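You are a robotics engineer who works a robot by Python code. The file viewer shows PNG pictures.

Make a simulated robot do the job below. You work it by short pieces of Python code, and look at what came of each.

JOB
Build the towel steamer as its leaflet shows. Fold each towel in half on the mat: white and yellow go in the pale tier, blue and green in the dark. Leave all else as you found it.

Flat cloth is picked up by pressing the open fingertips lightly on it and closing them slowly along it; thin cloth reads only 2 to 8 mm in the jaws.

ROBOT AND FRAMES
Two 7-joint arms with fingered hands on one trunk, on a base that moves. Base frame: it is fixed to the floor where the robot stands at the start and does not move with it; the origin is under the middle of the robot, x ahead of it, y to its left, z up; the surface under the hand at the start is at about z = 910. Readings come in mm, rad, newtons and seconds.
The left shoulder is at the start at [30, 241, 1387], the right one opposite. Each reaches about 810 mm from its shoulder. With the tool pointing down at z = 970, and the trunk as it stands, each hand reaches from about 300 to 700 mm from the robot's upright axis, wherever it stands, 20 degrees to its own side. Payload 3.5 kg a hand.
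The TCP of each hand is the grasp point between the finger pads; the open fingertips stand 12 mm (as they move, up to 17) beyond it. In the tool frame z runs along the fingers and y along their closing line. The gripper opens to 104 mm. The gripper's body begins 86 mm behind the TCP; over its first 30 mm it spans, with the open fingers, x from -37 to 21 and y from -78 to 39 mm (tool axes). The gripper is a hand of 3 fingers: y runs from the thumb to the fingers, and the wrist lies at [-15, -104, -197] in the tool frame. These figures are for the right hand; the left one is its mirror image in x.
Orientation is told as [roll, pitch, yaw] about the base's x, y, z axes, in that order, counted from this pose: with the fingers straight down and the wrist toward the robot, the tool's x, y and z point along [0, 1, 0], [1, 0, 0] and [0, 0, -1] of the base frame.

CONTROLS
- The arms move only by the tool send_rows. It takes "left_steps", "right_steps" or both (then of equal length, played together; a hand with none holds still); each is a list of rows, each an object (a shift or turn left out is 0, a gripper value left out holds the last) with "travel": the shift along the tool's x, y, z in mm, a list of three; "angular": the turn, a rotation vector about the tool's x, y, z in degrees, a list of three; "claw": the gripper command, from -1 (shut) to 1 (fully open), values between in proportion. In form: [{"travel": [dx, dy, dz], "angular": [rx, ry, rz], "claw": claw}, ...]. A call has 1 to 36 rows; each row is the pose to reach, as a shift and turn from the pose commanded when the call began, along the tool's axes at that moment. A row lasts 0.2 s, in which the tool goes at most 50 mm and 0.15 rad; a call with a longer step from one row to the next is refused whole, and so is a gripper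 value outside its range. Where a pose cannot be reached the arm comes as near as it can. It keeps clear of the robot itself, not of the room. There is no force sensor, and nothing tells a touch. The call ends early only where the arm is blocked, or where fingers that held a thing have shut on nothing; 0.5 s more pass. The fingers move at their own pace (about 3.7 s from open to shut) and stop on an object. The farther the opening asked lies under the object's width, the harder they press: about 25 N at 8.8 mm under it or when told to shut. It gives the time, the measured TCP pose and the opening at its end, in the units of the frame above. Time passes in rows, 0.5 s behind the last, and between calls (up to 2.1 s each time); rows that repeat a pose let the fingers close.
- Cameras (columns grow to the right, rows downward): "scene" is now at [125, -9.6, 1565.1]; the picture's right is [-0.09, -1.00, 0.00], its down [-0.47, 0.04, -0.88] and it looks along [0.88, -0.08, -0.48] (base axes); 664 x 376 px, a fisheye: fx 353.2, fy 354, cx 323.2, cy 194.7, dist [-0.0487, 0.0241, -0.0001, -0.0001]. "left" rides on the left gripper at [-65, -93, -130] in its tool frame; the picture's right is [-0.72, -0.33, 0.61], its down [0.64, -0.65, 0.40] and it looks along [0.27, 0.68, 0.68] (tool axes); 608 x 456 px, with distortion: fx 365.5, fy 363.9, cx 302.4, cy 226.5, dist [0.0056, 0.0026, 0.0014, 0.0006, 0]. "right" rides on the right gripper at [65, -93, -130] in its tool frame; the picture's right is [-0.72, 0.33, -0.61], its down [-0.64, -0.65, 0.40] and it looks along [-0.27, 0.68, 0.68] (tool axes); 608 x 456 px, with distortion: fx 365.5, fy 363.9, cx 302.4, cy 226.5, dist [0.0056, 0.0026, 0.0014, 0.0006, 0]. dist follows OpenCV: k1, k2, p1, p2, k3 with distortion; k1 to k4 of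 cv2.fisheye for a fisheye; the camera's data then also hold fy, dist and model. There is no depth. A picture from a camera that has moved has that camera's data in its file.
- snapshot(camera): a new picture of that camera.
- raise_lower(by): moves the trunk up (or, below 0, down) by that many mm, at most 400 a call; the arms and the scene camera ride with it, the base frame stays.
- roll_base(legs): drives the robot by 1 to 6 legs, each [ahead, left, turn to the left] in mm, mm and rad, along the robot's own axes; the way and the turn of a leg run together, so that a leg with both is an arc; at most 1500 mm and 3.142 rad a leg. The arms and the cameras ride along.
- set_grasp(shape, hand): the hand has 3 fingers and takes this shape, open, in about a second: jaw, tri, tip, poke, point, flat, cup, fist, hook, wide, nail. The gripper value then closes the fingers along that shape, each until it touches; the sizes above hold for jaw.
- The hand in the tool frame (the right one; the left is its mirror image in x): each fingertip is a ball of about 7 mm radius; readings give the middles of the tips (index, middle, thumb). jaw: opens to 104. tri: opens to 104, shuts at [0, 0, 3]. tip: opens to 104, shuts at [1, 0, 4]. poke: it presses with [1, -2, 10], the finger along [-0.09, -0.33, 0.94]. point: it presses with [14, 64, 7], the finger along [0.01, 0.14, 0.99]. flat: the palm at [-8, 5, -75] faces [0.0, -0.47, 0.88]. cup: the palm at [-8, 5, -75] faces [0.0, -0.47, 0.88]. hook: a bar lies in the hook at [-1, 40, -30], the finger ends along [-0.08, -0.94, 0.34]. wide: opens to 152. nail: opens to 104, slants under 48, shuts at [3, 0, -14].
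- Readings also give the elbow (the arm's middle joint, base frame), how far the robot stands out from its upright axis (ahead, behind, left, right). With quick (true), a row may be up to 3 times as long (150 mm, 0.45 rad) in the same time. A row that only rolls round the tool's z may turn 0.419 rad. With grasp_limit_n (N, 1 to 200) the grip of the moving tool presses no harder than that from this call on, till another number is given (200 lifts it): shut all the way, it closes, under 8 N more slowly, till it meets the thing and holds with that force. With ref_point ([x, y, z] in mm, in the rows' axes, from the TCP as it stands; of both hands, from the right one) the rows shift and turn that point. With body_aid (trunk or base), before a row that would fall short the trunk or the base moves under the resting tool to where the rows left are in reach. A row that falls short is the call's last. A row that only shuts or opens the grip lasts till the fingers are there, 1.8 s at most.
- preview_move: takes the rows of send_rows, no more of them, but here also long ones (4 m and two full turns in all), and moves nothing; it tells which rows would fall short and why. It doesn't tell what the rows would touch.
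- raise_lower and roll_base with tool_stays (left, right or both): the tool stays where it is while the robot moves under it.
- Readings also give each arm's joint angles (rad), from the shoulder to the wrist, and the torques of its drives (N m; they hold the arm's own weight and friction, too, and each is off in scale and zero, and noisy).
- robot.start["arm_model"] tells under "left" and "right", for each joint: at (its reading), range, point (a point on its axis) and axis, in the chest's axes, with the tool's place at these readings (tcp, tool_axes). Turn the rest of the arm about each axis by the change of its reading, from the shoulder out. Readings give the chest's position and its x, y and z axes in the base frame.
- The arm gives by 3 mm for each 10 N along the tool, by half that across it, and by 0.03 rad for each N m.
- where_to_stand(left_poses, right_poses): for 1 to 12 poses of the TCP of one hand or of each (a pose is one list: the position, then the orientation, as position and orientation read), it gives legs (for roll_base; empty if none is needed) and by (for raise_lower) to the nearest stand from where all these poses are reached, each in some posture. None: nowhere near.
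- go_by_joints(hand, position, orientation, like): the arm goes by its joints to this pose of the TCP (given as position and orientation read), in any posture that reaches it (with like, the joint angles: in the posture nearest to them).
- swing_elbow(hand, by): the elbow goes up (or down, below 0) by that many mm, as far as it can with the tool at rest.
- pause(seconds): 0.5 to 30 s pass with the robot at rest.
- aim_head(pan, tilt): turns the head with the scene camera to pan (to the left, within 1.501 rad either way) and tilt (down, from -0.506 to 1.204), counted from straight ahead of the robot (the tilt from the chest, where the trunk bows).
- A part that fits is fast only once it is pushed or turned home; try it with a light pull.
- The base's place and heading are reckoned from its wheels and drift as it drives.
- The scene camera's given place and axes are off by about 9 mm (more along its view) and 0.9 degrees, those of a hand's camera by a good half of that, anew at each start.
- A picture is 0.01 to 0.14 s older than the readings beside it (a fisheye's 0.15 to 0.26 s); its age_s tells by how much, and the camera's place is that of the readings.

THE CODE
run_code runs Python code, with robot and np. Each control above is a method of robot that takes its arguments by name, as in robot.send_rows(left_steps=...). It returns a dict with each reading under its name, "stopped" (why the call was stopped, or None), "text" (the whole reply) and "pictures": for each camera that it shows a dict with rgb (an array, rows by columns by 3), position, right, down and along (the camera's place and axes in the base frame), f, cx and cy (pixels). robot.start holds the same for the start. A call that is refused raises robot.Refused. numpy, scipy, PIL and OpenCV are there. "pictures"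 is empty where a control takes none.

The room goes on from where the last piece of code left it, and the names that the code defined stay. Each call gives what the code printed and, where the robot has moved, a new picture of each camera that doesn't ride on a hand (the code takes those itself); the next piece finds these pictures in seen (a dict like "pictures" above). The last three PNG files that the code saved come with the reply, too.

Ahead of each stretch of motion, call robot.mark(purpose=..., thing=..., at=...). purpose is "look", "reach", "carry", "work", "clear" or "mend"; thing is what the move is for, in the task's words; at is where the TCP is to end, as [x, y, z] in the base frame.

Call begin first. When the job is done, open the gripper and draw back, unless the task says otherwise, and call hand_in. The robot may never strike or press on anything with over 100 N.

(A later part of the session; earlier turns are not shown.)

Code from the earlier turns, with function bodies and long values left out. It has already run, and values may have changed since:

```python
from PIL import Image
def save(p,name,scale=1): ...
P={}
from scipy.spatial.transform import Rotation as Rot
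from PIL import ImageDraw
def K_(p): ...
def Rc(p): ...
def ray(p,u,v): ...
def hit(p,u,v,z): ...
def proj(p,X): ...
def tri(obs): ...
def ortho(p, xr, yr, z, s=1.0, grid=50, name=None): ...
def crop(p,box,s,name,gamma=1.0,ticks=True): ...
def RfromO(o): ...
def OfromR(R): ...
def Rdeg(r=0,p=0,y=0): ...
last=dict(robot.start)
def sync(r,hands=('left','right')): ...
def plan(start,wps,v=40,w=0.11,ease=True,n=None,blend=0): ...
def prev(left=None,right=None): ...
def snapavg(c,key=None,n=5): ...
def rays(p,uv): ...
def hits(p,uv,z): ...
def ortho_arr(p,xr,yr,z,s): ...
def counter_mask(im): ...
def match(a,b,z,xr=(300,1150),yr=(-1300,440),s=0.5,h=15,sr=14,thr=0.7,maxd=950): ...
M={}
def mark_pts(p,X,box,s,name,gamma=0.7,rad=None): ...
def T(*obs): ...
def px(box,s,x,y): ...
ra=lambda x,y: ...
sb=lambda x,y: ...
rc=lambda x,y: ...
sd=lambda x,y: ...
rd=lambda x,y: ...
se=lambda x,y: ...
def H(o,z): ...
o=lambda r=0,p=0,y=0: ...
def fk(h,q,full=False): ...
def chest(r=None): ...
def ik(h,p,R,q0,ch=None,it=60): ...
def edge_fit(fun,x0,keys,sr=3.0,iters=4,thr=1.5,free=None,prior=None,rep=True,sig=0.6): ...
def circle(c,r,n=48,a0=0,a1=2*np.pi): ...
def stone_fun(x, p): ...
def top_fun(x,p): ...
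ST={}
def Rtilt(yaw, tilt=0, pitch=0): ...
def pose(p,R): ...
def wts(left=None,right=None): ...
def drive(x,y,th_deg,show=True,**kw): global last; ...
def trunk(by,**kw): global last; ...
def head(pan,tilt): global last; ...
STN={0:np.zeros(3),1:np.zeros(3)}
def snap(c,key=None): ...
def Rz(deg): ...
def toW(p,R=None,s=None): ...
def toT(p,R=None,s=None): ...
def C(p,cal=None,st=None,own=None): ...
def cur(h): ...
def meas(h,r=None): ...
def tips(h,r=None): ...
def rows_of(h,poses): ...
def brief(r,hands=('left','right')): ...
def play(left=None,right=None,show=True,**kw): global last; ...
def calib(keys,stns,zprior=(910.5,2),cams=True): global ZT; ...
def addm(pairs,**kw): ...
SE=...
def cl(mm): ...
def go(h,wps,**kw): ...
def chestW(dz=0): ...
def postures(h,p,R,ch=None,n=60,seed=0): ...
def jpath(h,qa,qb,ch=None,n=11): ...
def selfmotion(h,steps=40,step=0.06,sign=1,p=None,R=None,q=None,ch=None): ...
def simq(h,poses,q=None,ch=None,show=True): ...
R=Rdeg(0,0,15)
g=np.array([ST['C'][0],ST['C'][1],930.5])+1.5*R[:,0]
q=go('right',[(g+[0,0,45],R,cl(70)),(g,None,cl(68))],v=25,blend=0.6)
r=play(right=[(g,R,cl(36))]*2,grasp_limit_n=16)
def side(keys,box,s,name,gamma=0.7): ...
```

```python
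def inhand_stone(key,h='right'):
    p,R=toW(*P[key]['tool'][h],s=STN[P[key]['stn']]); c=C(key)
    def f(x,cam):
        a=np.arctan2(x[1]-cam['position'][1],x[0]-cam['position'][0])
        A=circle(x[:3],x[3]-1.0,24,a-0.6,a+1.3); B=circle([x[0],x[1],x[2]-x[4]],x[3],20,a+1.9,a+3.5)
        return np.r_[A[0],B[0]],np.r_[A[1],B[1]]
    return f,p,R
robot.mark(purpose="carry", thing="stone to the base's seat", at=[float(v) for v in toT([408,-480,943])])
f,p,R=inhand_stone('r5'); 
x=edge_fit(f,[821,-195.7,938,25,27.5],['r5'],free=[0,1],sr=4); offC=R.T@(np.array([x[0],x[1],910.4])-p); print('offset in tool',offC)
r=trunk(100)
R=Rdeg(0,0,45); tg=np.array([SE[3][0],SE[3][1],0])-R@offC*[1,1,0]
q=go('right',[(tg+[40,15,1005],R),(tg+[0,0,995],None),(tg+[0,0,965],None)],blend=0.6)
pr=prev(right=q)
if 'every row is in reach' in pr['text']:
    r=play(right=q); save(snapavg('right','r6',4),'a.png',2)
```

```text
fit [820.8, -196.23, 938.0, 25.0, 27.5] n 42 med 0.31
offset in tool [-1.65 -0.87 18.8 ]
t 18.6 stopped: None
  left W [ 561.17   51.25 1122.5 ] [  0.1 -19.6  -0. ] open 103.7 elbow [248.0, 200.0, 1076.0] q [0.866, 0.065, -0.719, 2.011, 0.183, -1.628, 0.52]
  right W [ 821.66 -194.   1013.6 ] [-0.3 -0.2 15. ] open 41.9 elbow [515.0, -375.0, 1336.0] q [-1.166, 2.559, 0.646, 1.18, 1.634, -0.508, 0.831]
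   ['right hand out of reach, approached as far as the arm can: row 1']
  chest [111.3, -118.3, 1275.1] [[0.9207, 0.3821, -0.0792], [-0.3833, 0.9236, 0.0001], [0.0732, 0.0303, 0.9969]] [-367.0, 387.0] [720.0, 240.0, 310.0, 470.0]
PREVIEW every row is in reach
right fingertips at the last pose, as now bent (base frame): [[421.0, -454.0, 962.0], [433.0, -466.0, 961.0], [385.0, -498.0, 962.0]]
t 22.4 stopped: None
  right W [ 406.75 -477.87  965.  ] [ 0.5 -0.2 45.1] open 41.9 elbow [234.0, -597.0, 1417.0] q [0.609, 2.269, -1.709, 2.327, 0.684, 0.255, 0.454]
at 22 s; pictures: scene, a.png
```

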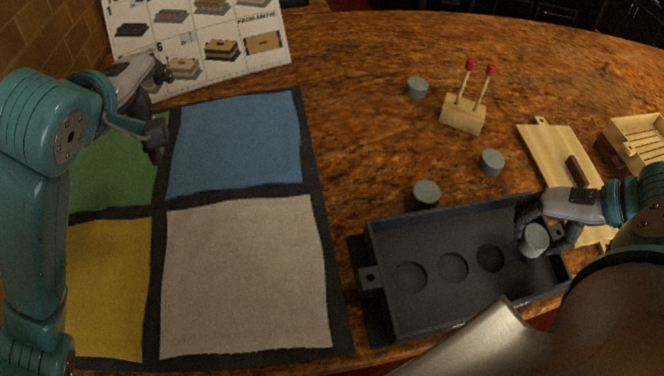

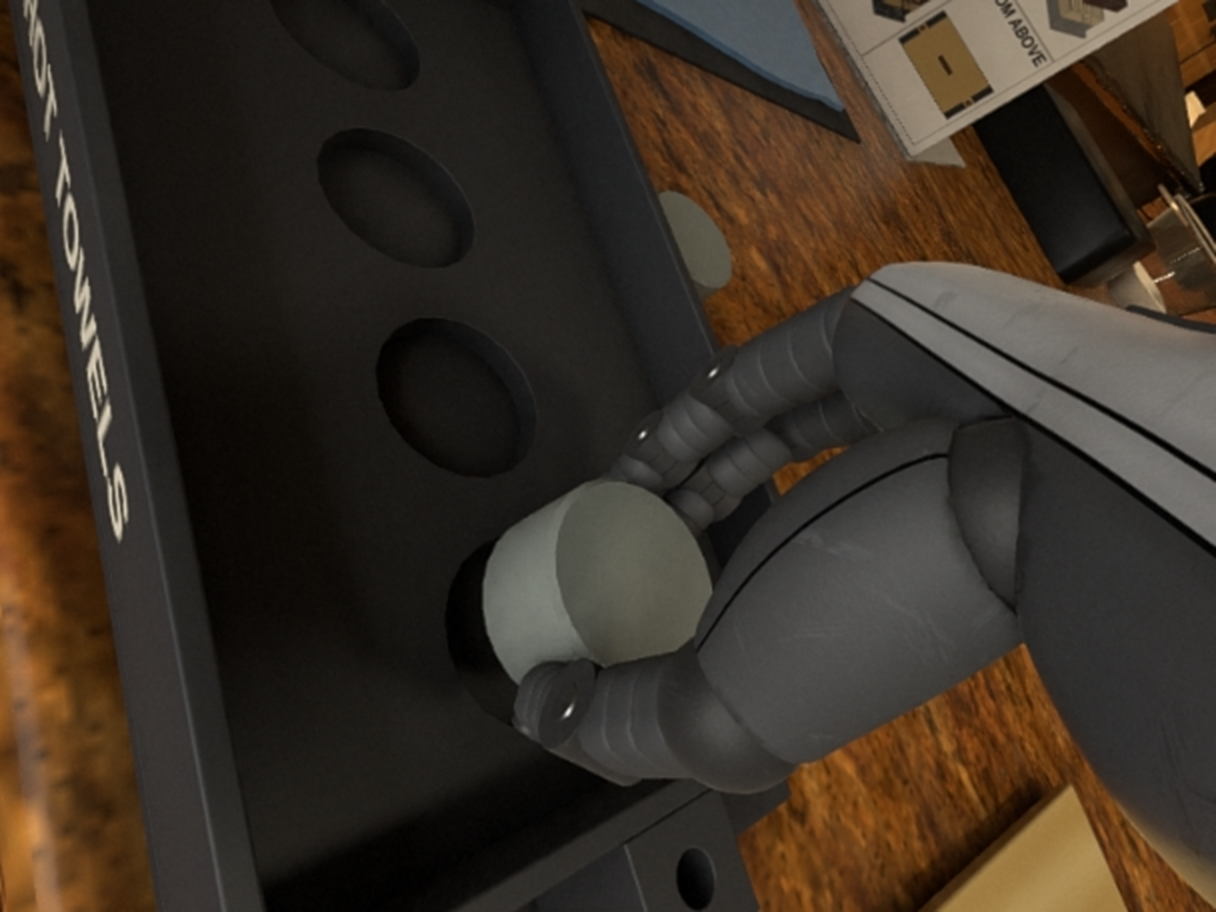

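```python
def overlay(key,curves,box,s,name,gamma=0.55,cols=((255,0,255),(0,255,255),(255,255,0),(0,255,0))):
    p=C(key); I=crop(p,box,s,None,gamma); d=ImageDraw.Draw(I)
    for i,X in enumerate(curves):
        for u,v in proj(p,X):
            a,b=(u-box[0]+.5)*s,(v-box[1]+.5)*s; d.ellipse([a-1,b-1,a+1,b+1],fill=cols[i%len(cols)])
    if name: I.save(name)
    return I
addm([('r6','s3'),('r6','r2'),('r6','r1')],maxd=800,thr=0.6)
print([len(M[k]) for k in [('r6','s3'),('r6','r2'),('r6','r1')]])
p,R=meas('right'); sc=p+R@offC; print('stone bottom',sc)
cur_=[circle(s[:3],26.2,60)[0] for s in SE]+[circle(sc,25,60)[0],circle(sc+[0,0,27.5],24,60)[0],circle(SE[2][:3]-[0,0,10],26.2,60)[0]]
overlay('r6',cur_,(140,40,380,380),4,'a.png',0.45)
for s in SE[1:3]: edge_fit(top_fun,[s[0],s[1],927.5,26.3],['r6'],free=[0,1,3],thr=0.8,sr=4)
for s in SE[1:3]: edge_fit(top_fun,[s[0],s[1],927.5,26.3],['r6','r1','s3','s2'],thr=0.8,sr=4)
```

```text
[2, 2, 0]
stone bottom [ 407.23 -479.48  946.18]
fit [398.3, -340.04, 927.5, 25.92] n 48 med 0.13
fit [403.34, -409.86, 927.5, 25.97] n 48 med 0.23
fit [397.86, -340.35, 927.75, 25.96] n 189 med 0.17
fit [402.73, -410.1, 927.85, 26.02] n 192 med 0.18
at 22 s; pictures: a.png
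```

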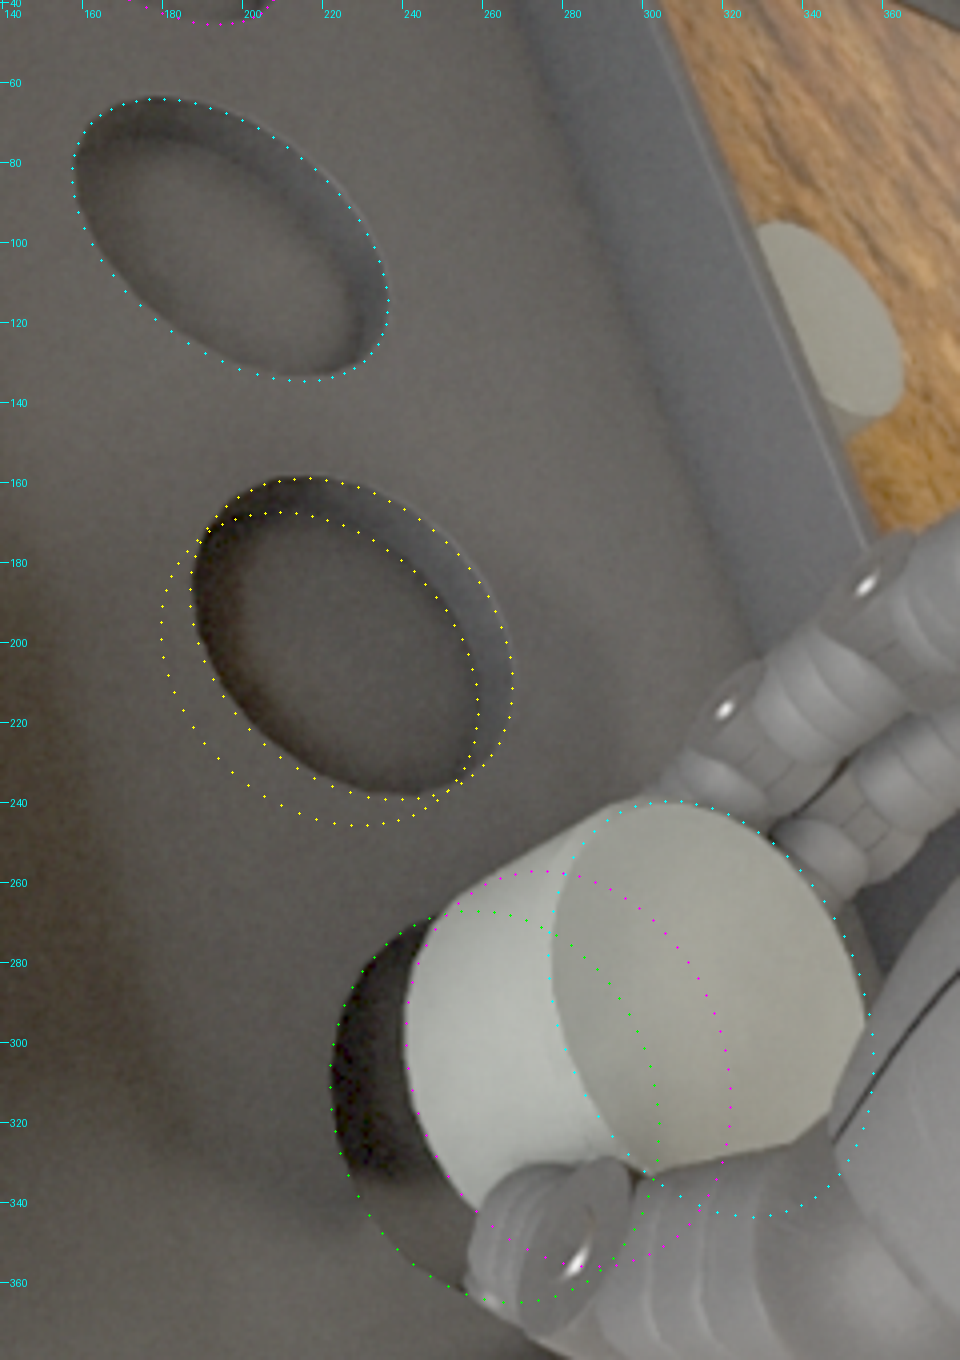

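```python
p,R=meas('right'); pc,Rcm,_=cur('right'); sc=p+R@offC
d=np.array([408.2,-479.6,921.5])-sc
q=go('right',[(pc+[d[0],d[1],-8],None),(pc+d,None)],v=9)
r=play(right=q); p,R=meas('right'); print(p+R@offC)
snapavg('right','r7',3)
overlay('r7',[circle(SE[3][:3],26.1,60)[0],circle(p+R@offC+[0,0,27.5],24,60)[0]],(200,200,380,380),5,'a.png',0.45)
```

```text
t 23.6 stopped: None
  right W [ 407.65 -477.37  940.6 ] [ 0.5 -0.2 45.1] open 41.9 elbow [235.0, -611.0, 1391.0] q [0.705, 2.192, -1.798, 2.285, 0.696, 0.204, 0.4]
[ 408.13 -478.99  921.78]
at 24 s; pictures: scene, a.png
```

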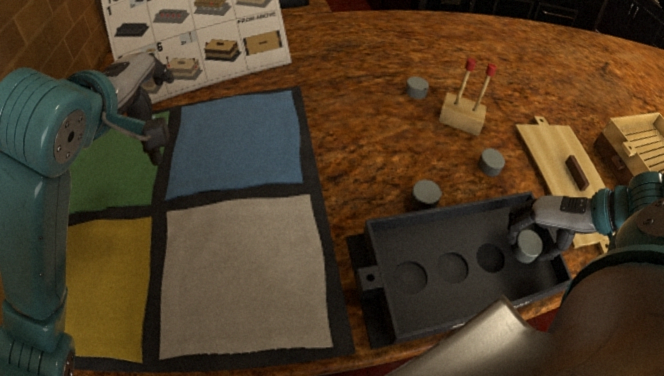

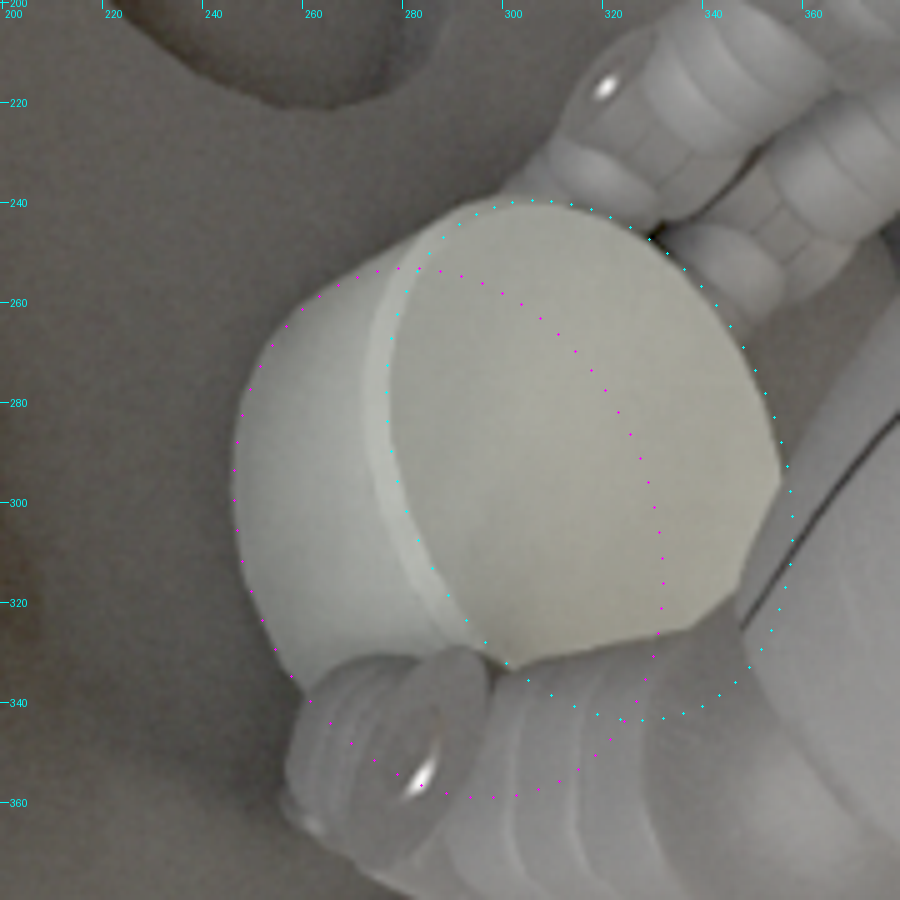

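```python
pc,Rcm,_=cur('right')
robot.mark(purpose="clear", thing="stone in its seat", at=[float(v) for v in toT(pc+[0,0,55])])
r=play(right=[(pc,Rcm,cl(55))]*1)
snapavg('right','r8',3)
overlay('r8',[circle(SE[3][:3],26.1,60)[0],circle([408.2,-479.7,945],24,60)[0]],(200,200,380,380),5,'a.png',0.45)
D=ST['D']; R=Rdeg(0,0,-15); g=np.array([D[0],D[1],931])+1.5*R[:,0]
q=go('right',[(pc+[0,0,50],None),([620,-380,1010],Rdeg(0,0,15),cl(70)),([770,-375,1010],R),(g+[0,0,60],R),(g,R)],blend=0.6)
prev(right=q); simq('right',q)
for dz in (0,-20,-40,-60): print(dz,ik('right',g,R,[-1,2.3,0.3,1.3,1.45,-0.5,1.3],chestW(dz),200),ik('right',g+[0,0,60],R,[-1,2.3,0.3,1.3,1.45,-0.5,1.3],chestW(dz),200)[1])
```

```text
t 24.8 stopped: None
  right W [ 407.65 -477.27  941.3 ] [ 0.5 -0.2 45.1] open 53.8 elbow [235.0, -610.0, 1391.0] q [0.703, 2.194, -1.794, 2.286, 0.696, 0.206, 0.401]
PREVIEW every row is in reach
right fingertips at the last pose, as now bent (base frame): [[859.0, -399.0, 927.0], [855.0, -415.0, 927.0], [791.0, -387.0, 928.0]]
right q [ 0.98  0.95 -0.92  1.13  0.72 -1.02  0.88] elbow end [ 462. -484. 1163.] min [ 234. -617. 1163.] max [ 463. -484. 1436.] worst 0.2
0 (array([-1.1 ,  2.52,  0.04,  1.25,  1.45, -0.25,  1.59]), np.float64(17.261154798462055), np.float64(0.7405705172235404), array([ 509.77, -403.82, 1336.72])) 0.038613425632089665
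-20 (array([-1.1 ,  2.52,  0.07,  1.19,  1.68, -0.27,  1.35]), np.float64(0.5233668884225378), np.float64(0.027038293964118304), array([ 513.12, -401.81, 1314.69])) 0.03880151307455369
-40 (array([-1.06,  2.34,  0.33,  1.23,  1.45, -0.48,  1.32]), np.float64(0.01974433514914203), np.float64(0.0036308690053887976), array([ 502.37, -443.54, 1291.58])) 0.11042581838117412
-60 (array([-0.98,  2.32,  0.32,  1.27,  1.47, -0.51,  1.29]), np.float64(0.016545594009924704), np.float64(0.003321864418957928), array([ 498.7 , -449.82, 1284.04])) 0.00693505866531928
at 25 s; pictures: scene, a.png
```

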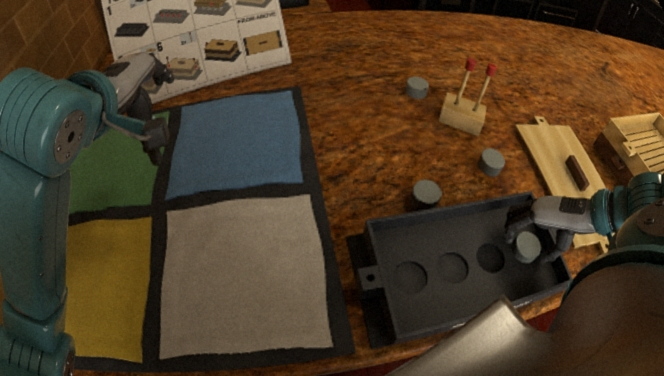

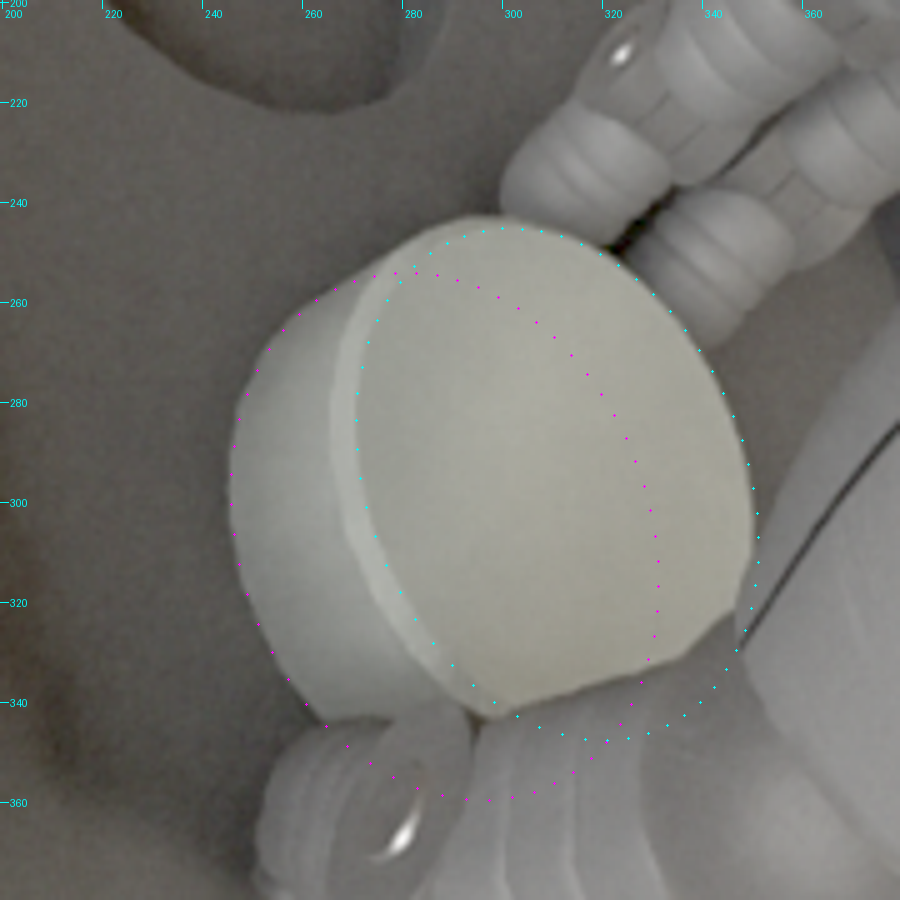

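```python
robot.mark(purpose="reach", thing="far right stone", at=[float(v) for v in toT(g)])
q=go('right',[(pc+[0,0,50],None),([620,-375,1015],Rdeg(0,0,15),cl(70)),([770,-370,1015],R),(g+[0,0,55],R)],blend=0.6)
r=play(right=q)
save(snapavg('right','r9',3),'a.png',2)
ST['D']=edge_fit(stone_fun,ST['D'],['r1','s2','s3','r2','r9'])
edge_fit(stone_fun,ST['D'],['r9'],free=[0,1])
prev(right=go('right',[(g,R),(g+[0,0,60],R),([770,-370,1015],R),([620,-375,1010],Rdeg(0,0,25)),([440,-410,992],Rdeg(0,0,62)),([403,-410,990],None),([403,-410,940],None)],blend=0.6));
```

```text
t 28.5 stopped: None
  right W [ 825.66 -397.01  985.8 ] [  0.3   0.3 -14.9] open 70.1 elbow [462.0, -493.0, 1178.0] q [1.023, 0.986, -0.831, 1.216, 0.74, -1.164, 0.829]
fit [825.89, -398.28, 938.03, 24.41, 26.99] n 216 med 0.25
fit [825.84, -397.94, 938.03, 24.41, 26.99] n 43 med 0.16
PREVIEW every row is in reach
right fingertips at the last pose, as now bent (base frame): [[415.0, -369.0, 937.0], [430.0, -377.0, 937.0], [381.0, -447.0, 938.0]]
at 28 s; pictures: scene, a.png
```

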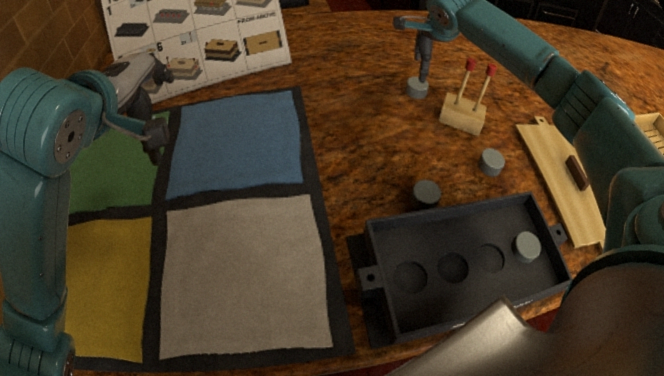

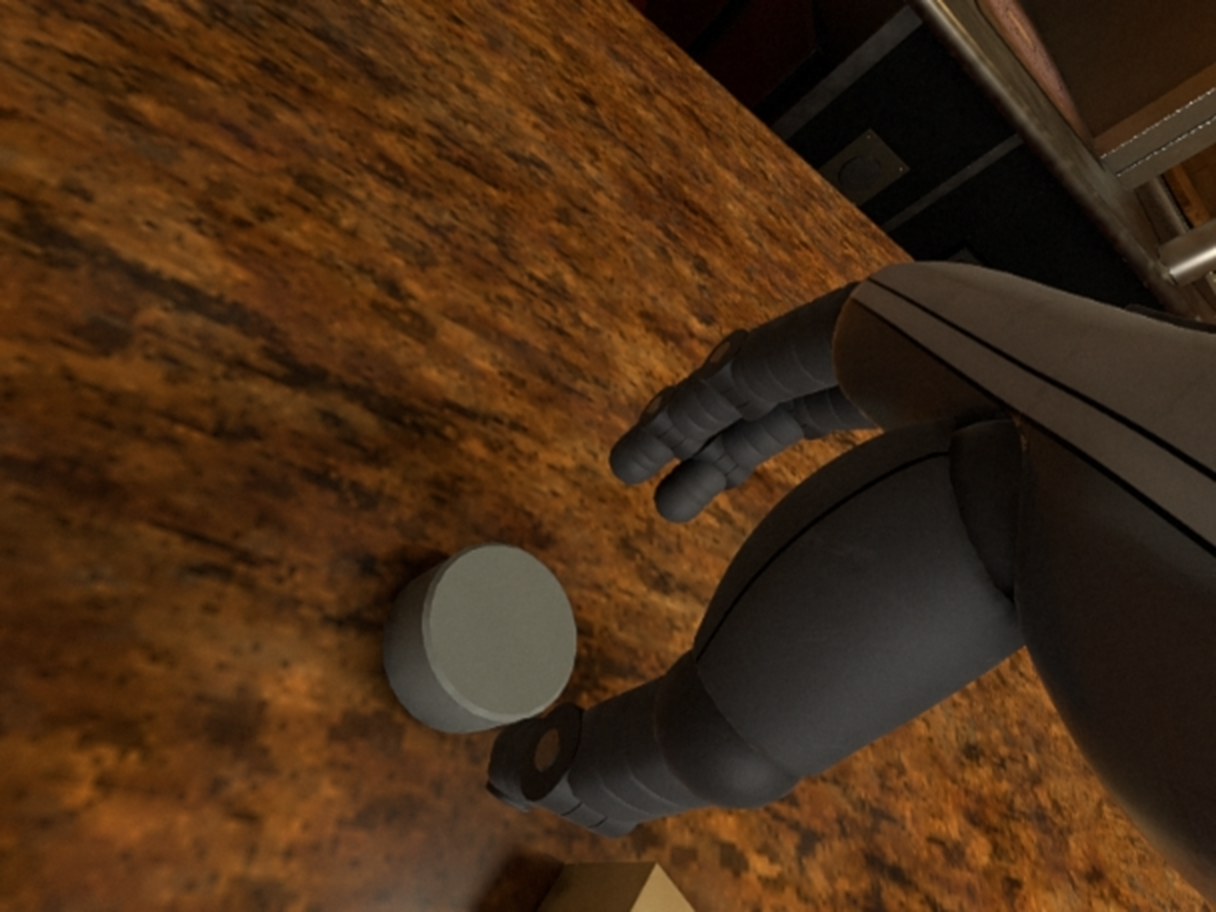

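```python
def stone_off(key,guess):
    f,p,R=inhand_stone(key); x=edge_fit(f,[guess[0],guess[1],guess[2]+27.5,24.8,27.5],[key],free=[0,1],sr=4)
    return R.T@(np.array([x[0],x[1],guess[2]])-p)
def grab_stone(S,R):
    g=np.array([S[0],S[1],930.3])+1.5*R[:,0]+0.6*R[:,1]
    robot.mark(purpose="reach", thing="stone", at=[float(v) for v in toT(g)])
    r=play(right=go('right',[(g,R,cl(64))],v=25)+[(g,R,cl(36))]*2,grasp_limit_n=16)
    snapavg('right','g',3); off=stone_off('g',[S[0],S[1],910.4]); print('off',off); return g,off
g,off=grab_stone(ST['D'],R)
R2=Rdeg(0,0,62); tg=np.array([403.2,-410,0])-R2@off*[1,1,0]
q=go('right',[(g+[0,0,50],R),([770,-370,1005],R),([620,-375,1005],Rdeg(0,0,25)),(tg+[35,0,992],R2),(tg+[0,0,990],None),(tg+[0,0,962],None)],blend=0.5)
pr=prev(right=q); simq('right',q)
```

```text
t 31.0 stopped: None
  right W [ 825.76 -396.91  929.6 ] [  0.3   0.1 -14.9] open 42.9 elbow [460.0, -483.0, 1160.0] q [0.958, 0.941, -0.881, 1.126, 0.707, -1.026, 0.867]
fit [824.65, -398.15, 937.9, 24.8, 27.5] n 43 med 0.18
off [-1.58 -0.72 19.19]
PREVIEW every row is in reach
right fingertips at the last pose, as now bent (base frame): [[408.0, -381.0, 959.0], [423.0, -389.0, 959.0], [386.0, -434.0, 960.0]]
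right q [ 0.98  2.19 -1.77  2.44  2.02 -0.26 -1.08] elbow end [ 210. -621. 1362.] min [ 198. -621. 1164.] max [ 462. -484. 1398.] worst 0.1
at 31 s; pictures: scene
```

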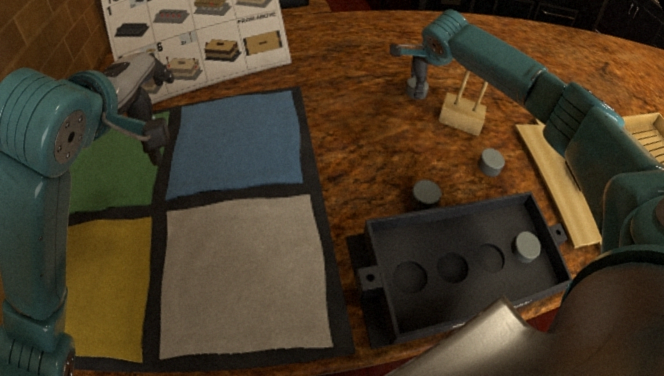

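```python
robot.mark(purpose="carry", thing="stone to the base's seat", at=[float(v) for v in toT(tg+[0,0,941])])
r=play(right=q)
def check_seat(i,off):
    snapavg('right','h',4); p,R=meas('right'); sc=p+R@off
    off2=stone_off('h',sc); print('off now',off2)
    d=[]
    for j in (i-1,i-2):
        if j>=0:
            x=edge_fit(top_fun,[SE[j][0],SE[j][1],927.5,26],['h'],free=[0,1],thr=0.8,sr=4); d.append(x[:2]-SE[j][:2])
    print('seat shift',d)
    overlay('h',[circle([s[0],s[1],927.5],26,60)[0] for s in SE]+[circle(p+R@off2,25,60)[0],circle(p+R@off2+[0,0,27.5],24,60)[0]],(140,40,380,380),3,'a.png',0.45)
    return off2,(np.mean(d,0) if d else np.zeros(2))
off,dsh=check_seat(2,off)
```

```text
t 35.3 stopped: None
  right W [ 400.43 -408.05  963.  ] [ 0.2  0.  62.1] open 41.0 elbow [206.0, -622.0, 1360.0] q [0.993, 2.197, -1.782, 2.449, 2.002, -0.274, -1.059]
fit [401.93, -408.0, 971.3, 24.8, 27.5] n 23 med 0.82
off now [-1.38  0.75 19.19]
fit [398.33, -340.04, 927.5, 26.0] n 48 med 0.15
fit [393.25, -270.1, 927.5, 26.0] n 48 med 0.22
seat shift [array([0.16, 0.54]), array([0.3 , 0.75])]
at 35 s; pictures: scene, a.png
```

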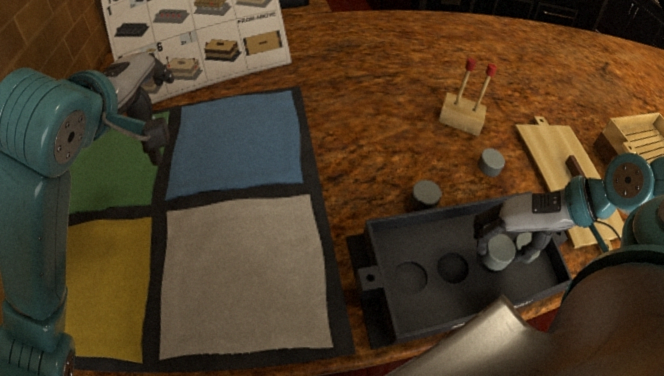

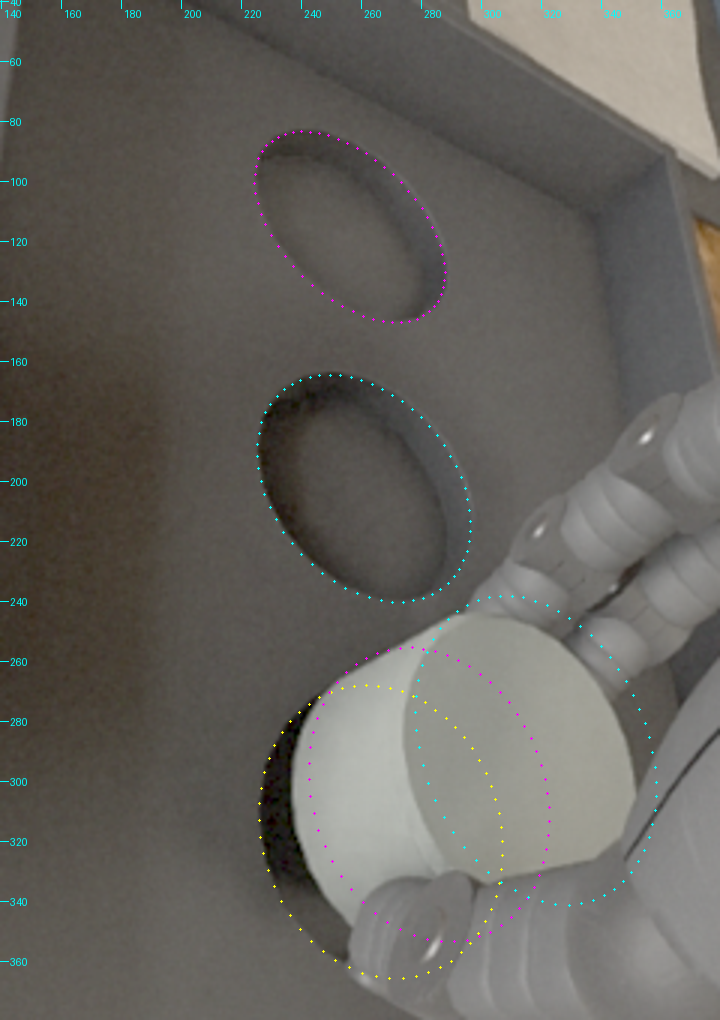

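```python
def stone_pose(key,guess,tilt0=(0,0),sr=6,name='a.png'):
    def f(x,cam):
        Rt=Rot.from_rotvec(np.radians([x[3],x[4],0])).as_matrix(); a=np.arctan2(x[1]-cam['position'][1],x[0]-cam['position'][0])
        A=circle([0,0,13.75],23.6,40,a-0.9,a+3.1); B=circle([0,0,-13.0],24.8,20,a+1.9,a+3.5)
        return np.r_[A[0],B[0]]@Rt.T+x[:3],np.r_[A[1],B[1]]@Rt.T
    x=edge_fit(f,list(guess)+list(tilt0),[key],sr=sr,iters=5,prior=[5,5,5,6,6])
    Rt=Rot.from_rotvec(np.radians([x[3],x[4],0])).as_matrix()
    if name: overlay(key,[f(x,C(key))[0]],(200,200,380,380),5,name,0.5)
    return x,x[:3]+Rt@[0,0,-13.75]
p,R=meas('right')
print(stone_pose('g',[824.65,-398.15,924.2],name='b.png'))
print(stone_pose('h',p+R@[-1.6,-0.7,10.5]), p+R@[-1.6,-0.7,5.4])
```

```text
fit [823.93, -397.39, 925.17, 0.39, 0.07] n 63 med 0.11
(array([ 823.93, -397.39,  925.17,    0.39,    0.07]), array([ 823.91, -397.29,  911.42]))
fit [399.38, -411.18, 955.87, 0.03, 2.24] n 59 med 0.11
(array([ 399.38, -411.18,  955.87,    0.03,    2.24]), array([ 398.85, -411.17,  942.13])) [ 401.49 -409.41  957.59]
at 35 s; pictures: b.png, a.png
```

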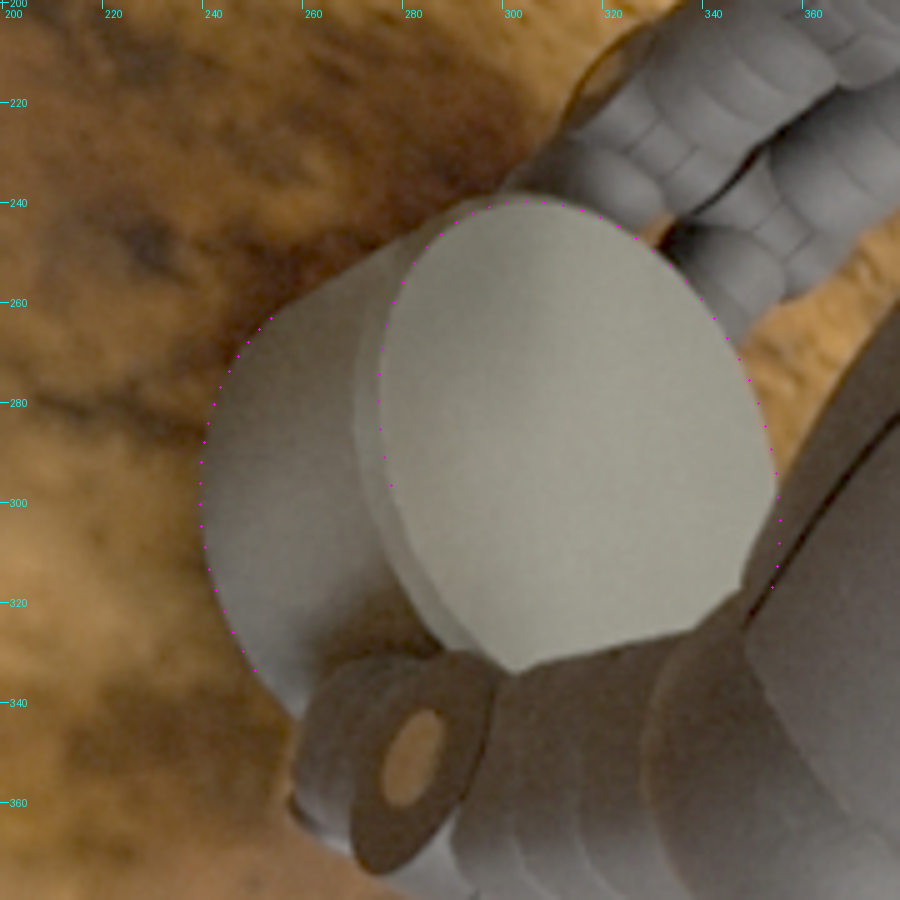

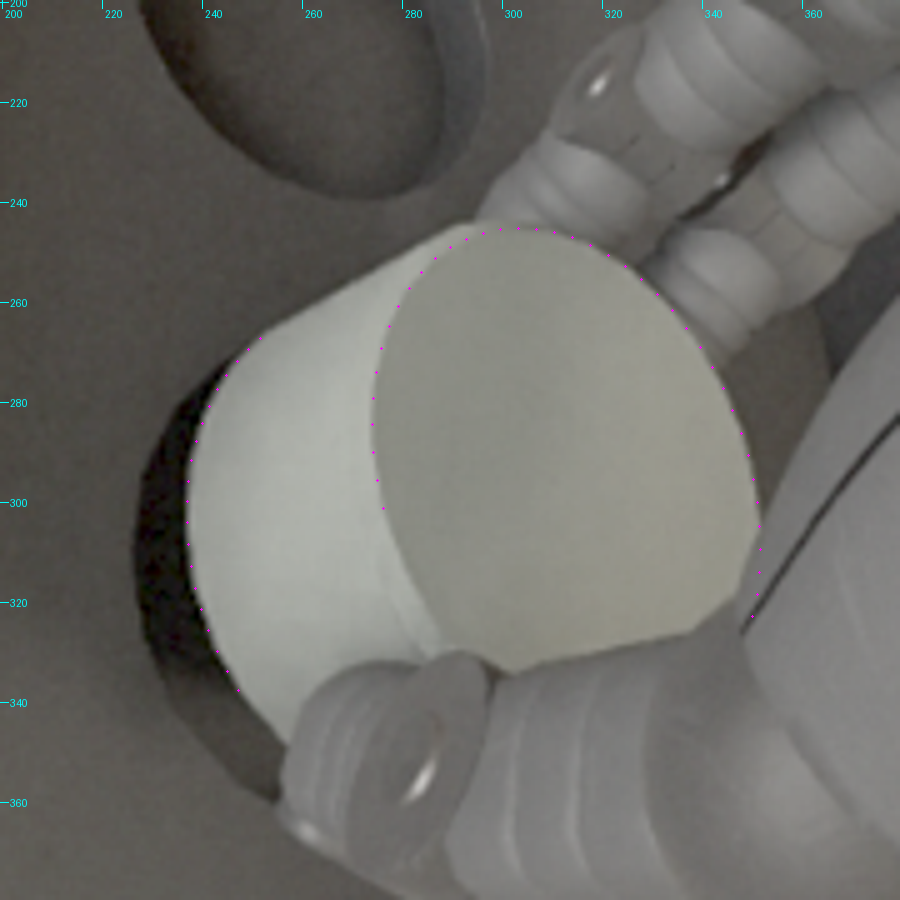

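```python
def lower_stone(sc,target,zb=921.0):
    pc,Rcm,_=cur('right'); d=np.array([target[0],target[1],zb])-sc; p0,_=meas('right')
    r=play(right=go('right',[(pc+[d[0],d[1],-6],None),(pc+d,None)],v=9)); p,R=meas('right'); print('bottom',sc+p-p0)
    snapavg('right','h2',3); x,b=stone_pose('h2',sc+p-p0+[0,0,13.75],name=None,sr=4); print('fit bottom',b)
    overlay('h2',[circle([target[0],target[1],927.5],26.1,60)[0]],(200,200,380,380),4,'a.png',0.45)
lower_stone(np.array([399.6,-410.5,941.1]),[403.4,-409.9])
```

```text
t 36.7 stopped: None
  right W [ 404.93 -407.26  942.6 ] [ 0.2  0.  62.1] open 41.0 elbow [226.0, -625.0, 1349.0] q [0.972, 2.119, -1.819, 2.405, 1.967, -0.209, -1.047]
bottom [ 404.1  -409.71  920.7 ]
fit [408.17, -407.83, 930.9, 0.07, 0.14] n 51 med 0.13
fit bottom [ 408.13 -407.81  917.15]
at 37 s; pictures: scene, a.png
```

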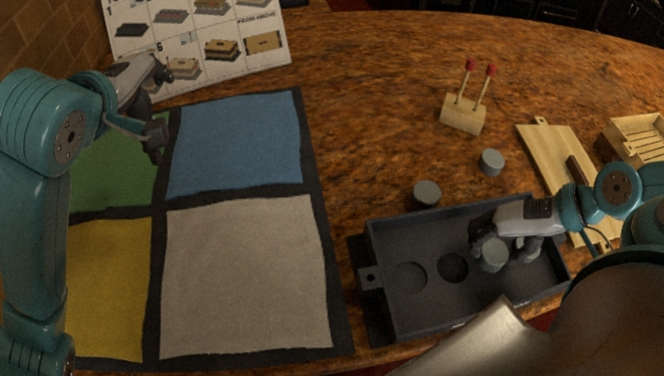

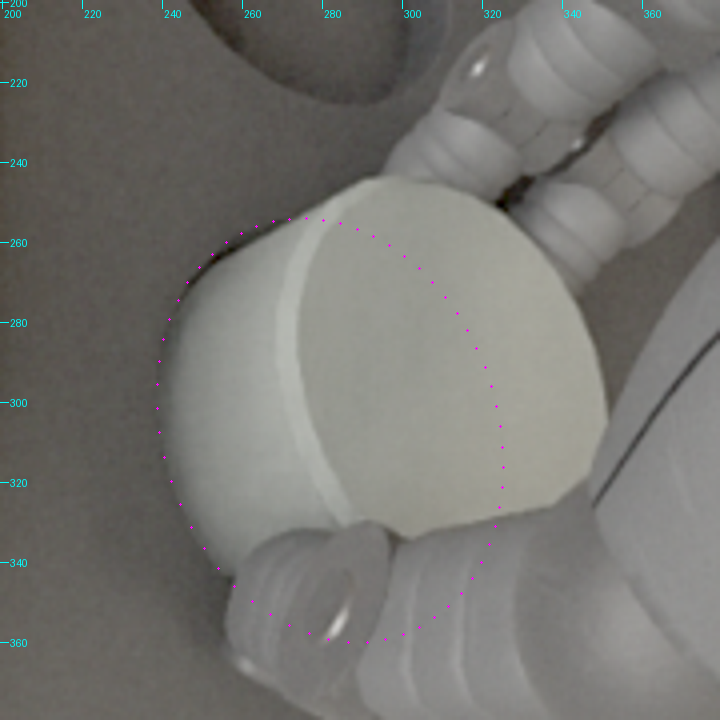

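```python
pc,Rcm,_=cur('right')
robot.mark(purpose="clear", thing="stone in its seat", at=[float(v) for v in toT(pc+[0,0,140])])
r=play(right=[(pc,Rcm,cl(55))]); snapavg('right','r8',3)
overlay('r8',[circle([403.4,-409.9,927.5],26.1,60)[0],circle([403.4,-409.9,945],23.6,60)[0]],(200,200,380,380),4,'a.png',0.45)
r=trunk(140)
B=ST['B']; R=Rdeg(0,0,35); g=np.array([B[0],B[1],930.3])+1.5*R[:,0]
q=go('right',[(g+[-15,5,85],R,cl(70)),(g+[0,0,50],R)],blend=0.6)
pr=prev(right=q+go('right',[(g,R)])[-1:]+plan((g,R,0),[(g+[0,0,60],R),([440,-350,995],Rdeg(0,0,45)),([398,-340,992],None),([398,-340,940],None)]))
```

```text
t 38.0 stopped: None
  right W [ 405.03 -407.26  942.6 ] [ 0.2  0.1 62.1] open 55.4 elbow [226.0, -625.0, 1349.0] q [0.97, 2.119, -1.819, 2.405, 1.965, -0.208, -1.045]
t 40.2 stopped: None
  left W [ 559.87   50.75 1262.7 ] [  0.1 -19.7  -0. ] open 103.7 elbow [232.0, 165.0, 1207.0] q [0.764, -0.03, -0.613, 1.934, 0.124, -1.599, 0.375]
  right W [ 405.33 -407.46 1081.7 ] [ 0.4 -0.4 62.1] open 55.0 elbow [221.0, -636.0, 1478.9] q [0.932, 2.058, -1.78, 2.37, 1.876, -0.229, -0.908]
  chest [91.7, -126.4, 1412.7] [[0.9234, 0.3832, -0.021], [-0.3833, 0.9236, 0.0001], [0.0195, 0.008, 0.9998]] [-507.0, 247.0] [580.0, 240.0, 300.0, 580.0]
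PREVIEW every row is in reach
right fingertips at the last pose, as now bent (base frame): [[417.0, -312.0, 936.0], [430.0, -325.0, 937.0], [371.0, -366.0, 938.0]]
at 40 s; pictures: scene, a.png
```

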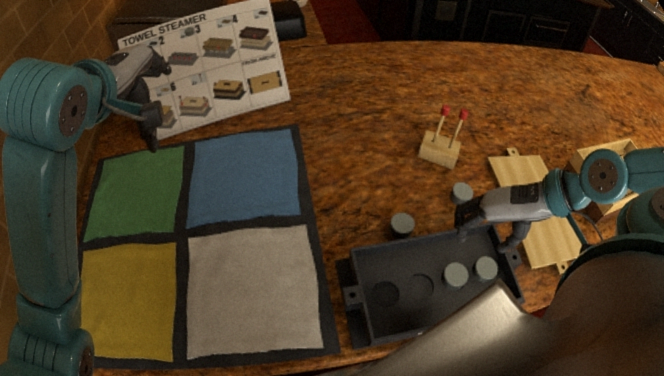

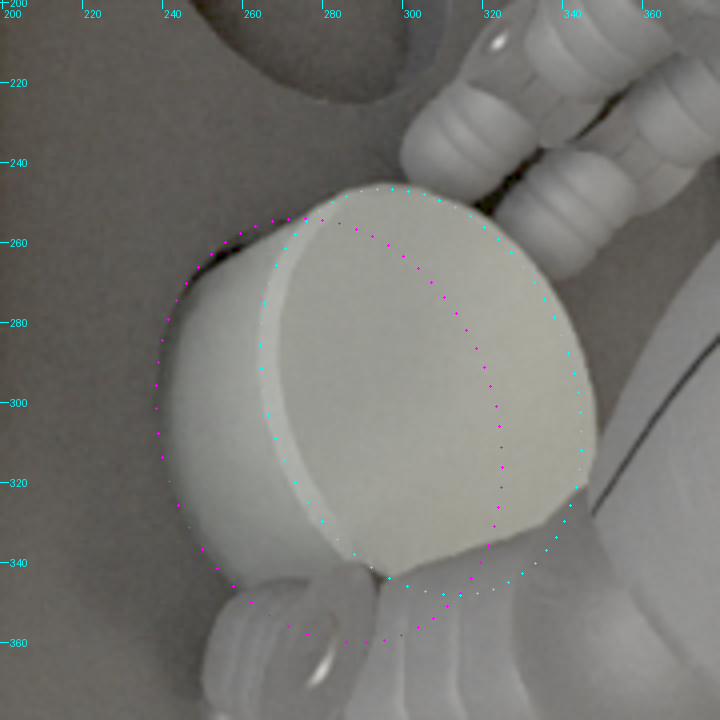

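```python
def pick_stone(S,R,via):
    g=np.array([S[0],S[1],930.3])+1.5*R[:,0]+0.6*R[:,1]
    robot.mark(purpose="reach", thing="stone", at=[float(v) for v in toT(g)])
    q=go('right',via+[(g+[0,0,45],R,cl(68)),(g,R,cl(66))],v=35,blend=0.5)
    if 'every row is in reach' not in prev(right=q)['text']: raise Exception('reach')
    r=play(right=q+[(g,R,cl(66))]+[(g,R,cl(36))]*2,grasp_limit_n=18)
    snapavg('right','g',3); off=stone_off('g',[S[0],S[1],910.4]); print('off',off); return g,off
def carry_stone(g,off,seat,R2):
    tg=np.array([seat[0]+0.2,seat[1]+0.5,0])-R2@off*[1,1,0]
    q=go('right',[(g+[0,0,65],None),(tg+[25,0,998],R2),(tg+[0,0,990],None),(tg+[0,0,960],None)],v=32,blend=0.5)
    robot.mark(purpose="carry", thing="stone to the base's seat", at=[float(v) for v in toT(tg+[0,0,941])])
    if 'every row is in reach' not in prev(right=q)['text']: raise Exception('reach')
    r=play(right=q); snapavg('right','h',4); p,R=meas('right')
    x,b=stone_pose('h',p+R@off+[0,0,13.75],name=None); print('pred',p+R@off,'fit',b)
    overlay('h',[circle([s[0],s[1],927.5],26,60)[0] for s in SE]+[circle(p+R@off,24.8,60)[0],circle(p+R@off+[0,0,27.5],23.6,60)[0]],(140,40,380,380),3,'a.png',0.45)
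    return p+R@off,b
g,off=pick_stone(ST['B'],R,[(g+[-30,10,85],R,cl(68))])
pred,b=carry_stone(g,off,SE[1],Rdeg(0,0,45))
print(edge_fit(top_fun,[SE[0][0],SE[0][1],927.5,26],['h'],free=[0,1],thr=0.8,sr=4)[:2]-SE[0][:2])
```

```text
PREVIEW every row is in reach
right fingertips at the last pose, as now bent (base frame): [[621.0, -465.0, 928.0], [631.0, -479.0, 928.0], [566.0, -510.0, 929.0]]
t 44.2 stopped: None
  right W [ 596.42 -489.74  931.3 ] [-0.2  0.1 34.8] open 41.6 elbow [349.0, -598.0, 1348.0] q [0.461, 1.419, -1.344, 1.417, 2.882, -0.136, -1.518]
fit [595.41, -490.37, 937.9, 24.8, 27.5] n 44 med 0.25
off [ 0.12 -1.15 20.9 ]
PREVIEW every row is in reach
right fingertips at the last pose, as now bent (base frame): [[414.0, -315.0, 957.0], [425.0, -328.0, 958.0], [377.0, -361.0, 958.0]]
t 47.4 stopped: None
  right W [ 398.3  -340.34  960.5 ] [-0.1  0.  44.8] open 41.3 elbow [341.0, -607.0, 1370.0] q [0.899, 1.494, -2.131, 2.265, -0.531, -0.6, 1.676]
fit [395.4, -341.6, 954.47, 0.87, 1.27] n 58 med 0.08
pred [ 397.42 -341.1   939.6 ] fit [ 395.1  -341.39  940.73]
fit [393.76, -270.05, 927.5, 26.0] n 47 med 0.26
[0.81 0.8 ]
at 47 s; pictures: scene, a.png
```

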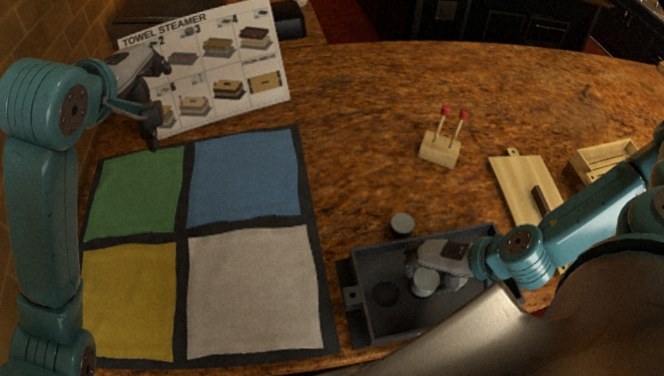

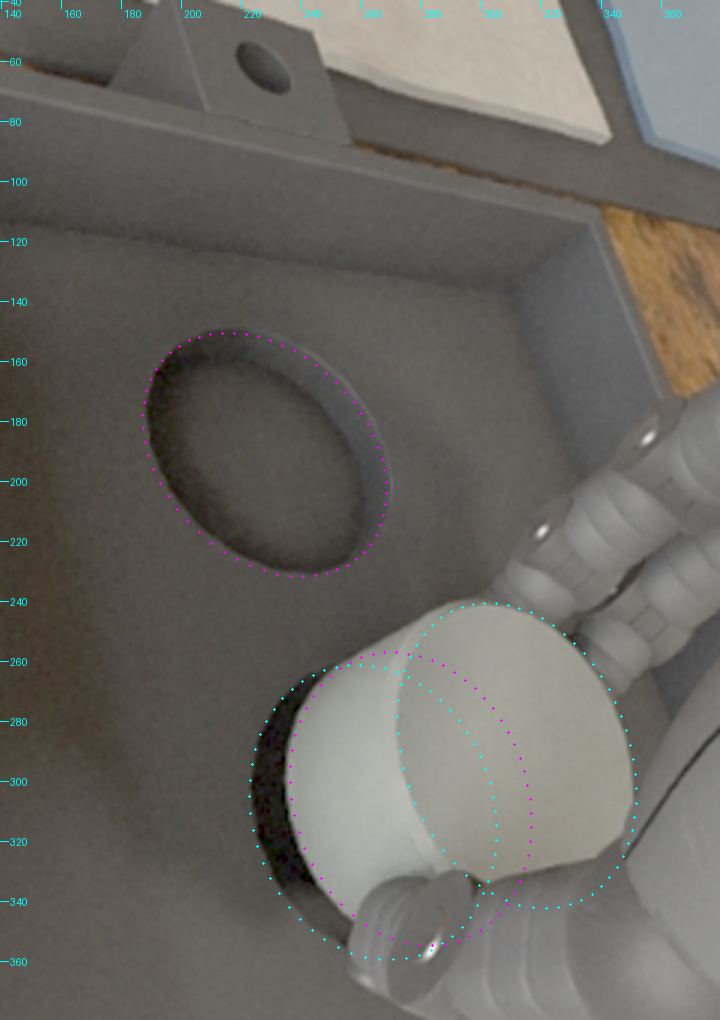

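```python
lower_stone(np.array([396.4,-341.0,939.7]),[398.8,-339.9])
```

```text
t 48.7 stopped: None
  right W [ 401.9  -338.55  942.2 ] [-0.1  0.  44.8] open 41.0 elbow [352.0, -598.0, 1357.0] q [0.867, 1.431, -2.126, 2.199, -0.581, -0.609, 1.745]
bottom [ 400.   -339.21  921.4 ]
fit [408.27, -337.46, 927.56, -2.18, -2.8] n 57 med 0.29
fit bottom [ 408.94 -337.98  913.83]
at 49 s; pictures: scene, a.png
```

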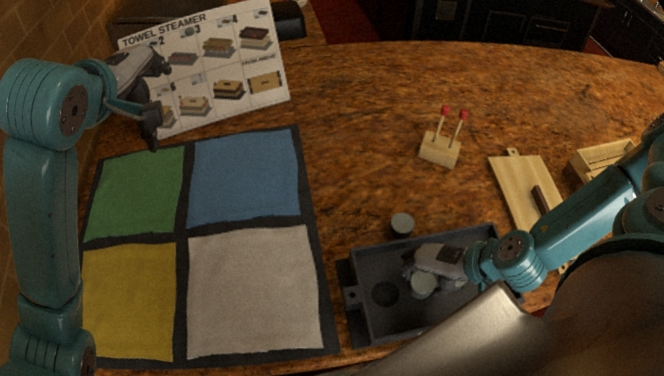

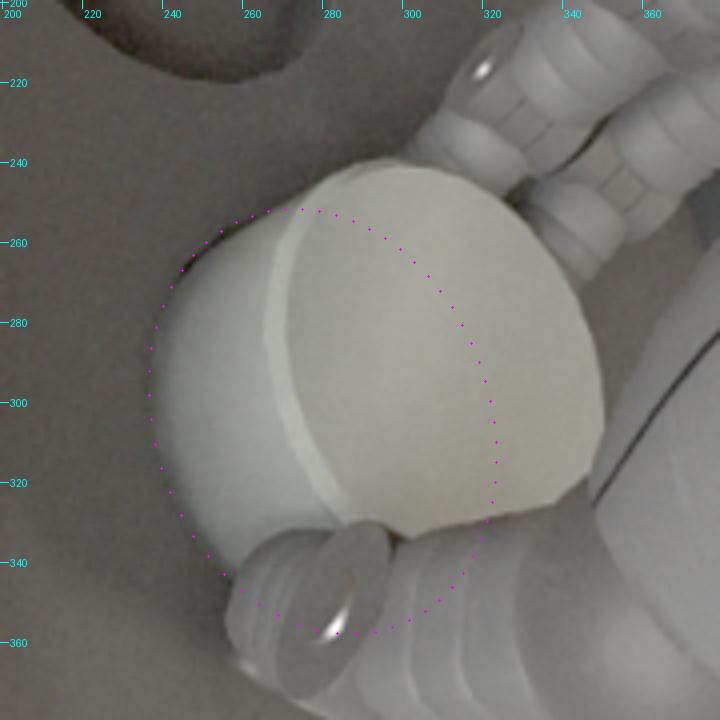

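```python
pc,Rcm,_=cur('right')
robot.mark(purpose="clear", thing="stone in its seat", at=[float(v) for v in toT(pc+[0,0,55])])
r=play(right=[(pc,Rcm,cl(55))])
g,off=pick_stone(ST['A'],Rdeg(0,0,78),[(pc+[0,0,50],None),([505,-332,992],Rdeg(0,0,76),cl(68))])
pred,b=carry_stone(g,off,SE[0],Rdeg(0,0,40))
```

```text
t 49.9 stopped: None
  right W [ 401.8  -338.95  942.  ] [-0.2  0.  44.8] open 54.1 elbow [352.0, -598.0, 1357.0] q [0.867, 1.431, -2.126, 2.197, -0.583, -0.609, 1.747]
PREVIEW every row is in reach
right fingertips at the last pose, as now bent (base frame): [[532.0, -296.0, 927.0], [548.0, -300.0, 927.0], [523.0, -366.0, 928.0]]
t 54.4 stopped: None
  right W [ 531.62 -330.58  930.7 ] [ 0.1  0.  77.8] open 40.6 elbow [389.0, -567.0, 1335.0] q [0.901, 1.274, -1.744, 1.632, 2.241, -0.312, -1.351]
fit [533.1, -333.2, 937.9, 24.8, 27.5] n 30 med 0.17
off [-2.04 -2.25 20.3 ]
PREVIEW every row is in reach
right fingertips at the last pose, as now bent (base frame): [[409.0, -246.0, 956.0], [421.0, -258.0, 956.0], [369.0, -287.0, 957.0]]
t 57.3 stopped: None
  right W [ 393.78 -268.03  960.1 ] [-0.1  0.  40.1] open 41.0 elbow [368.0, -575.0, 1313.0] q [0.653, 1.267, -1.826, 2.335, -0.311, -0.913, 1.548]
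fit [392.67, -271.52, 954.64, 0.67, 0.84] n 63 med 0.06
pred [ 393.39 -271.07  939.81] fit [ 392.47 -271.35  940.89]
at 57 s; pictures: scene, a.png
```

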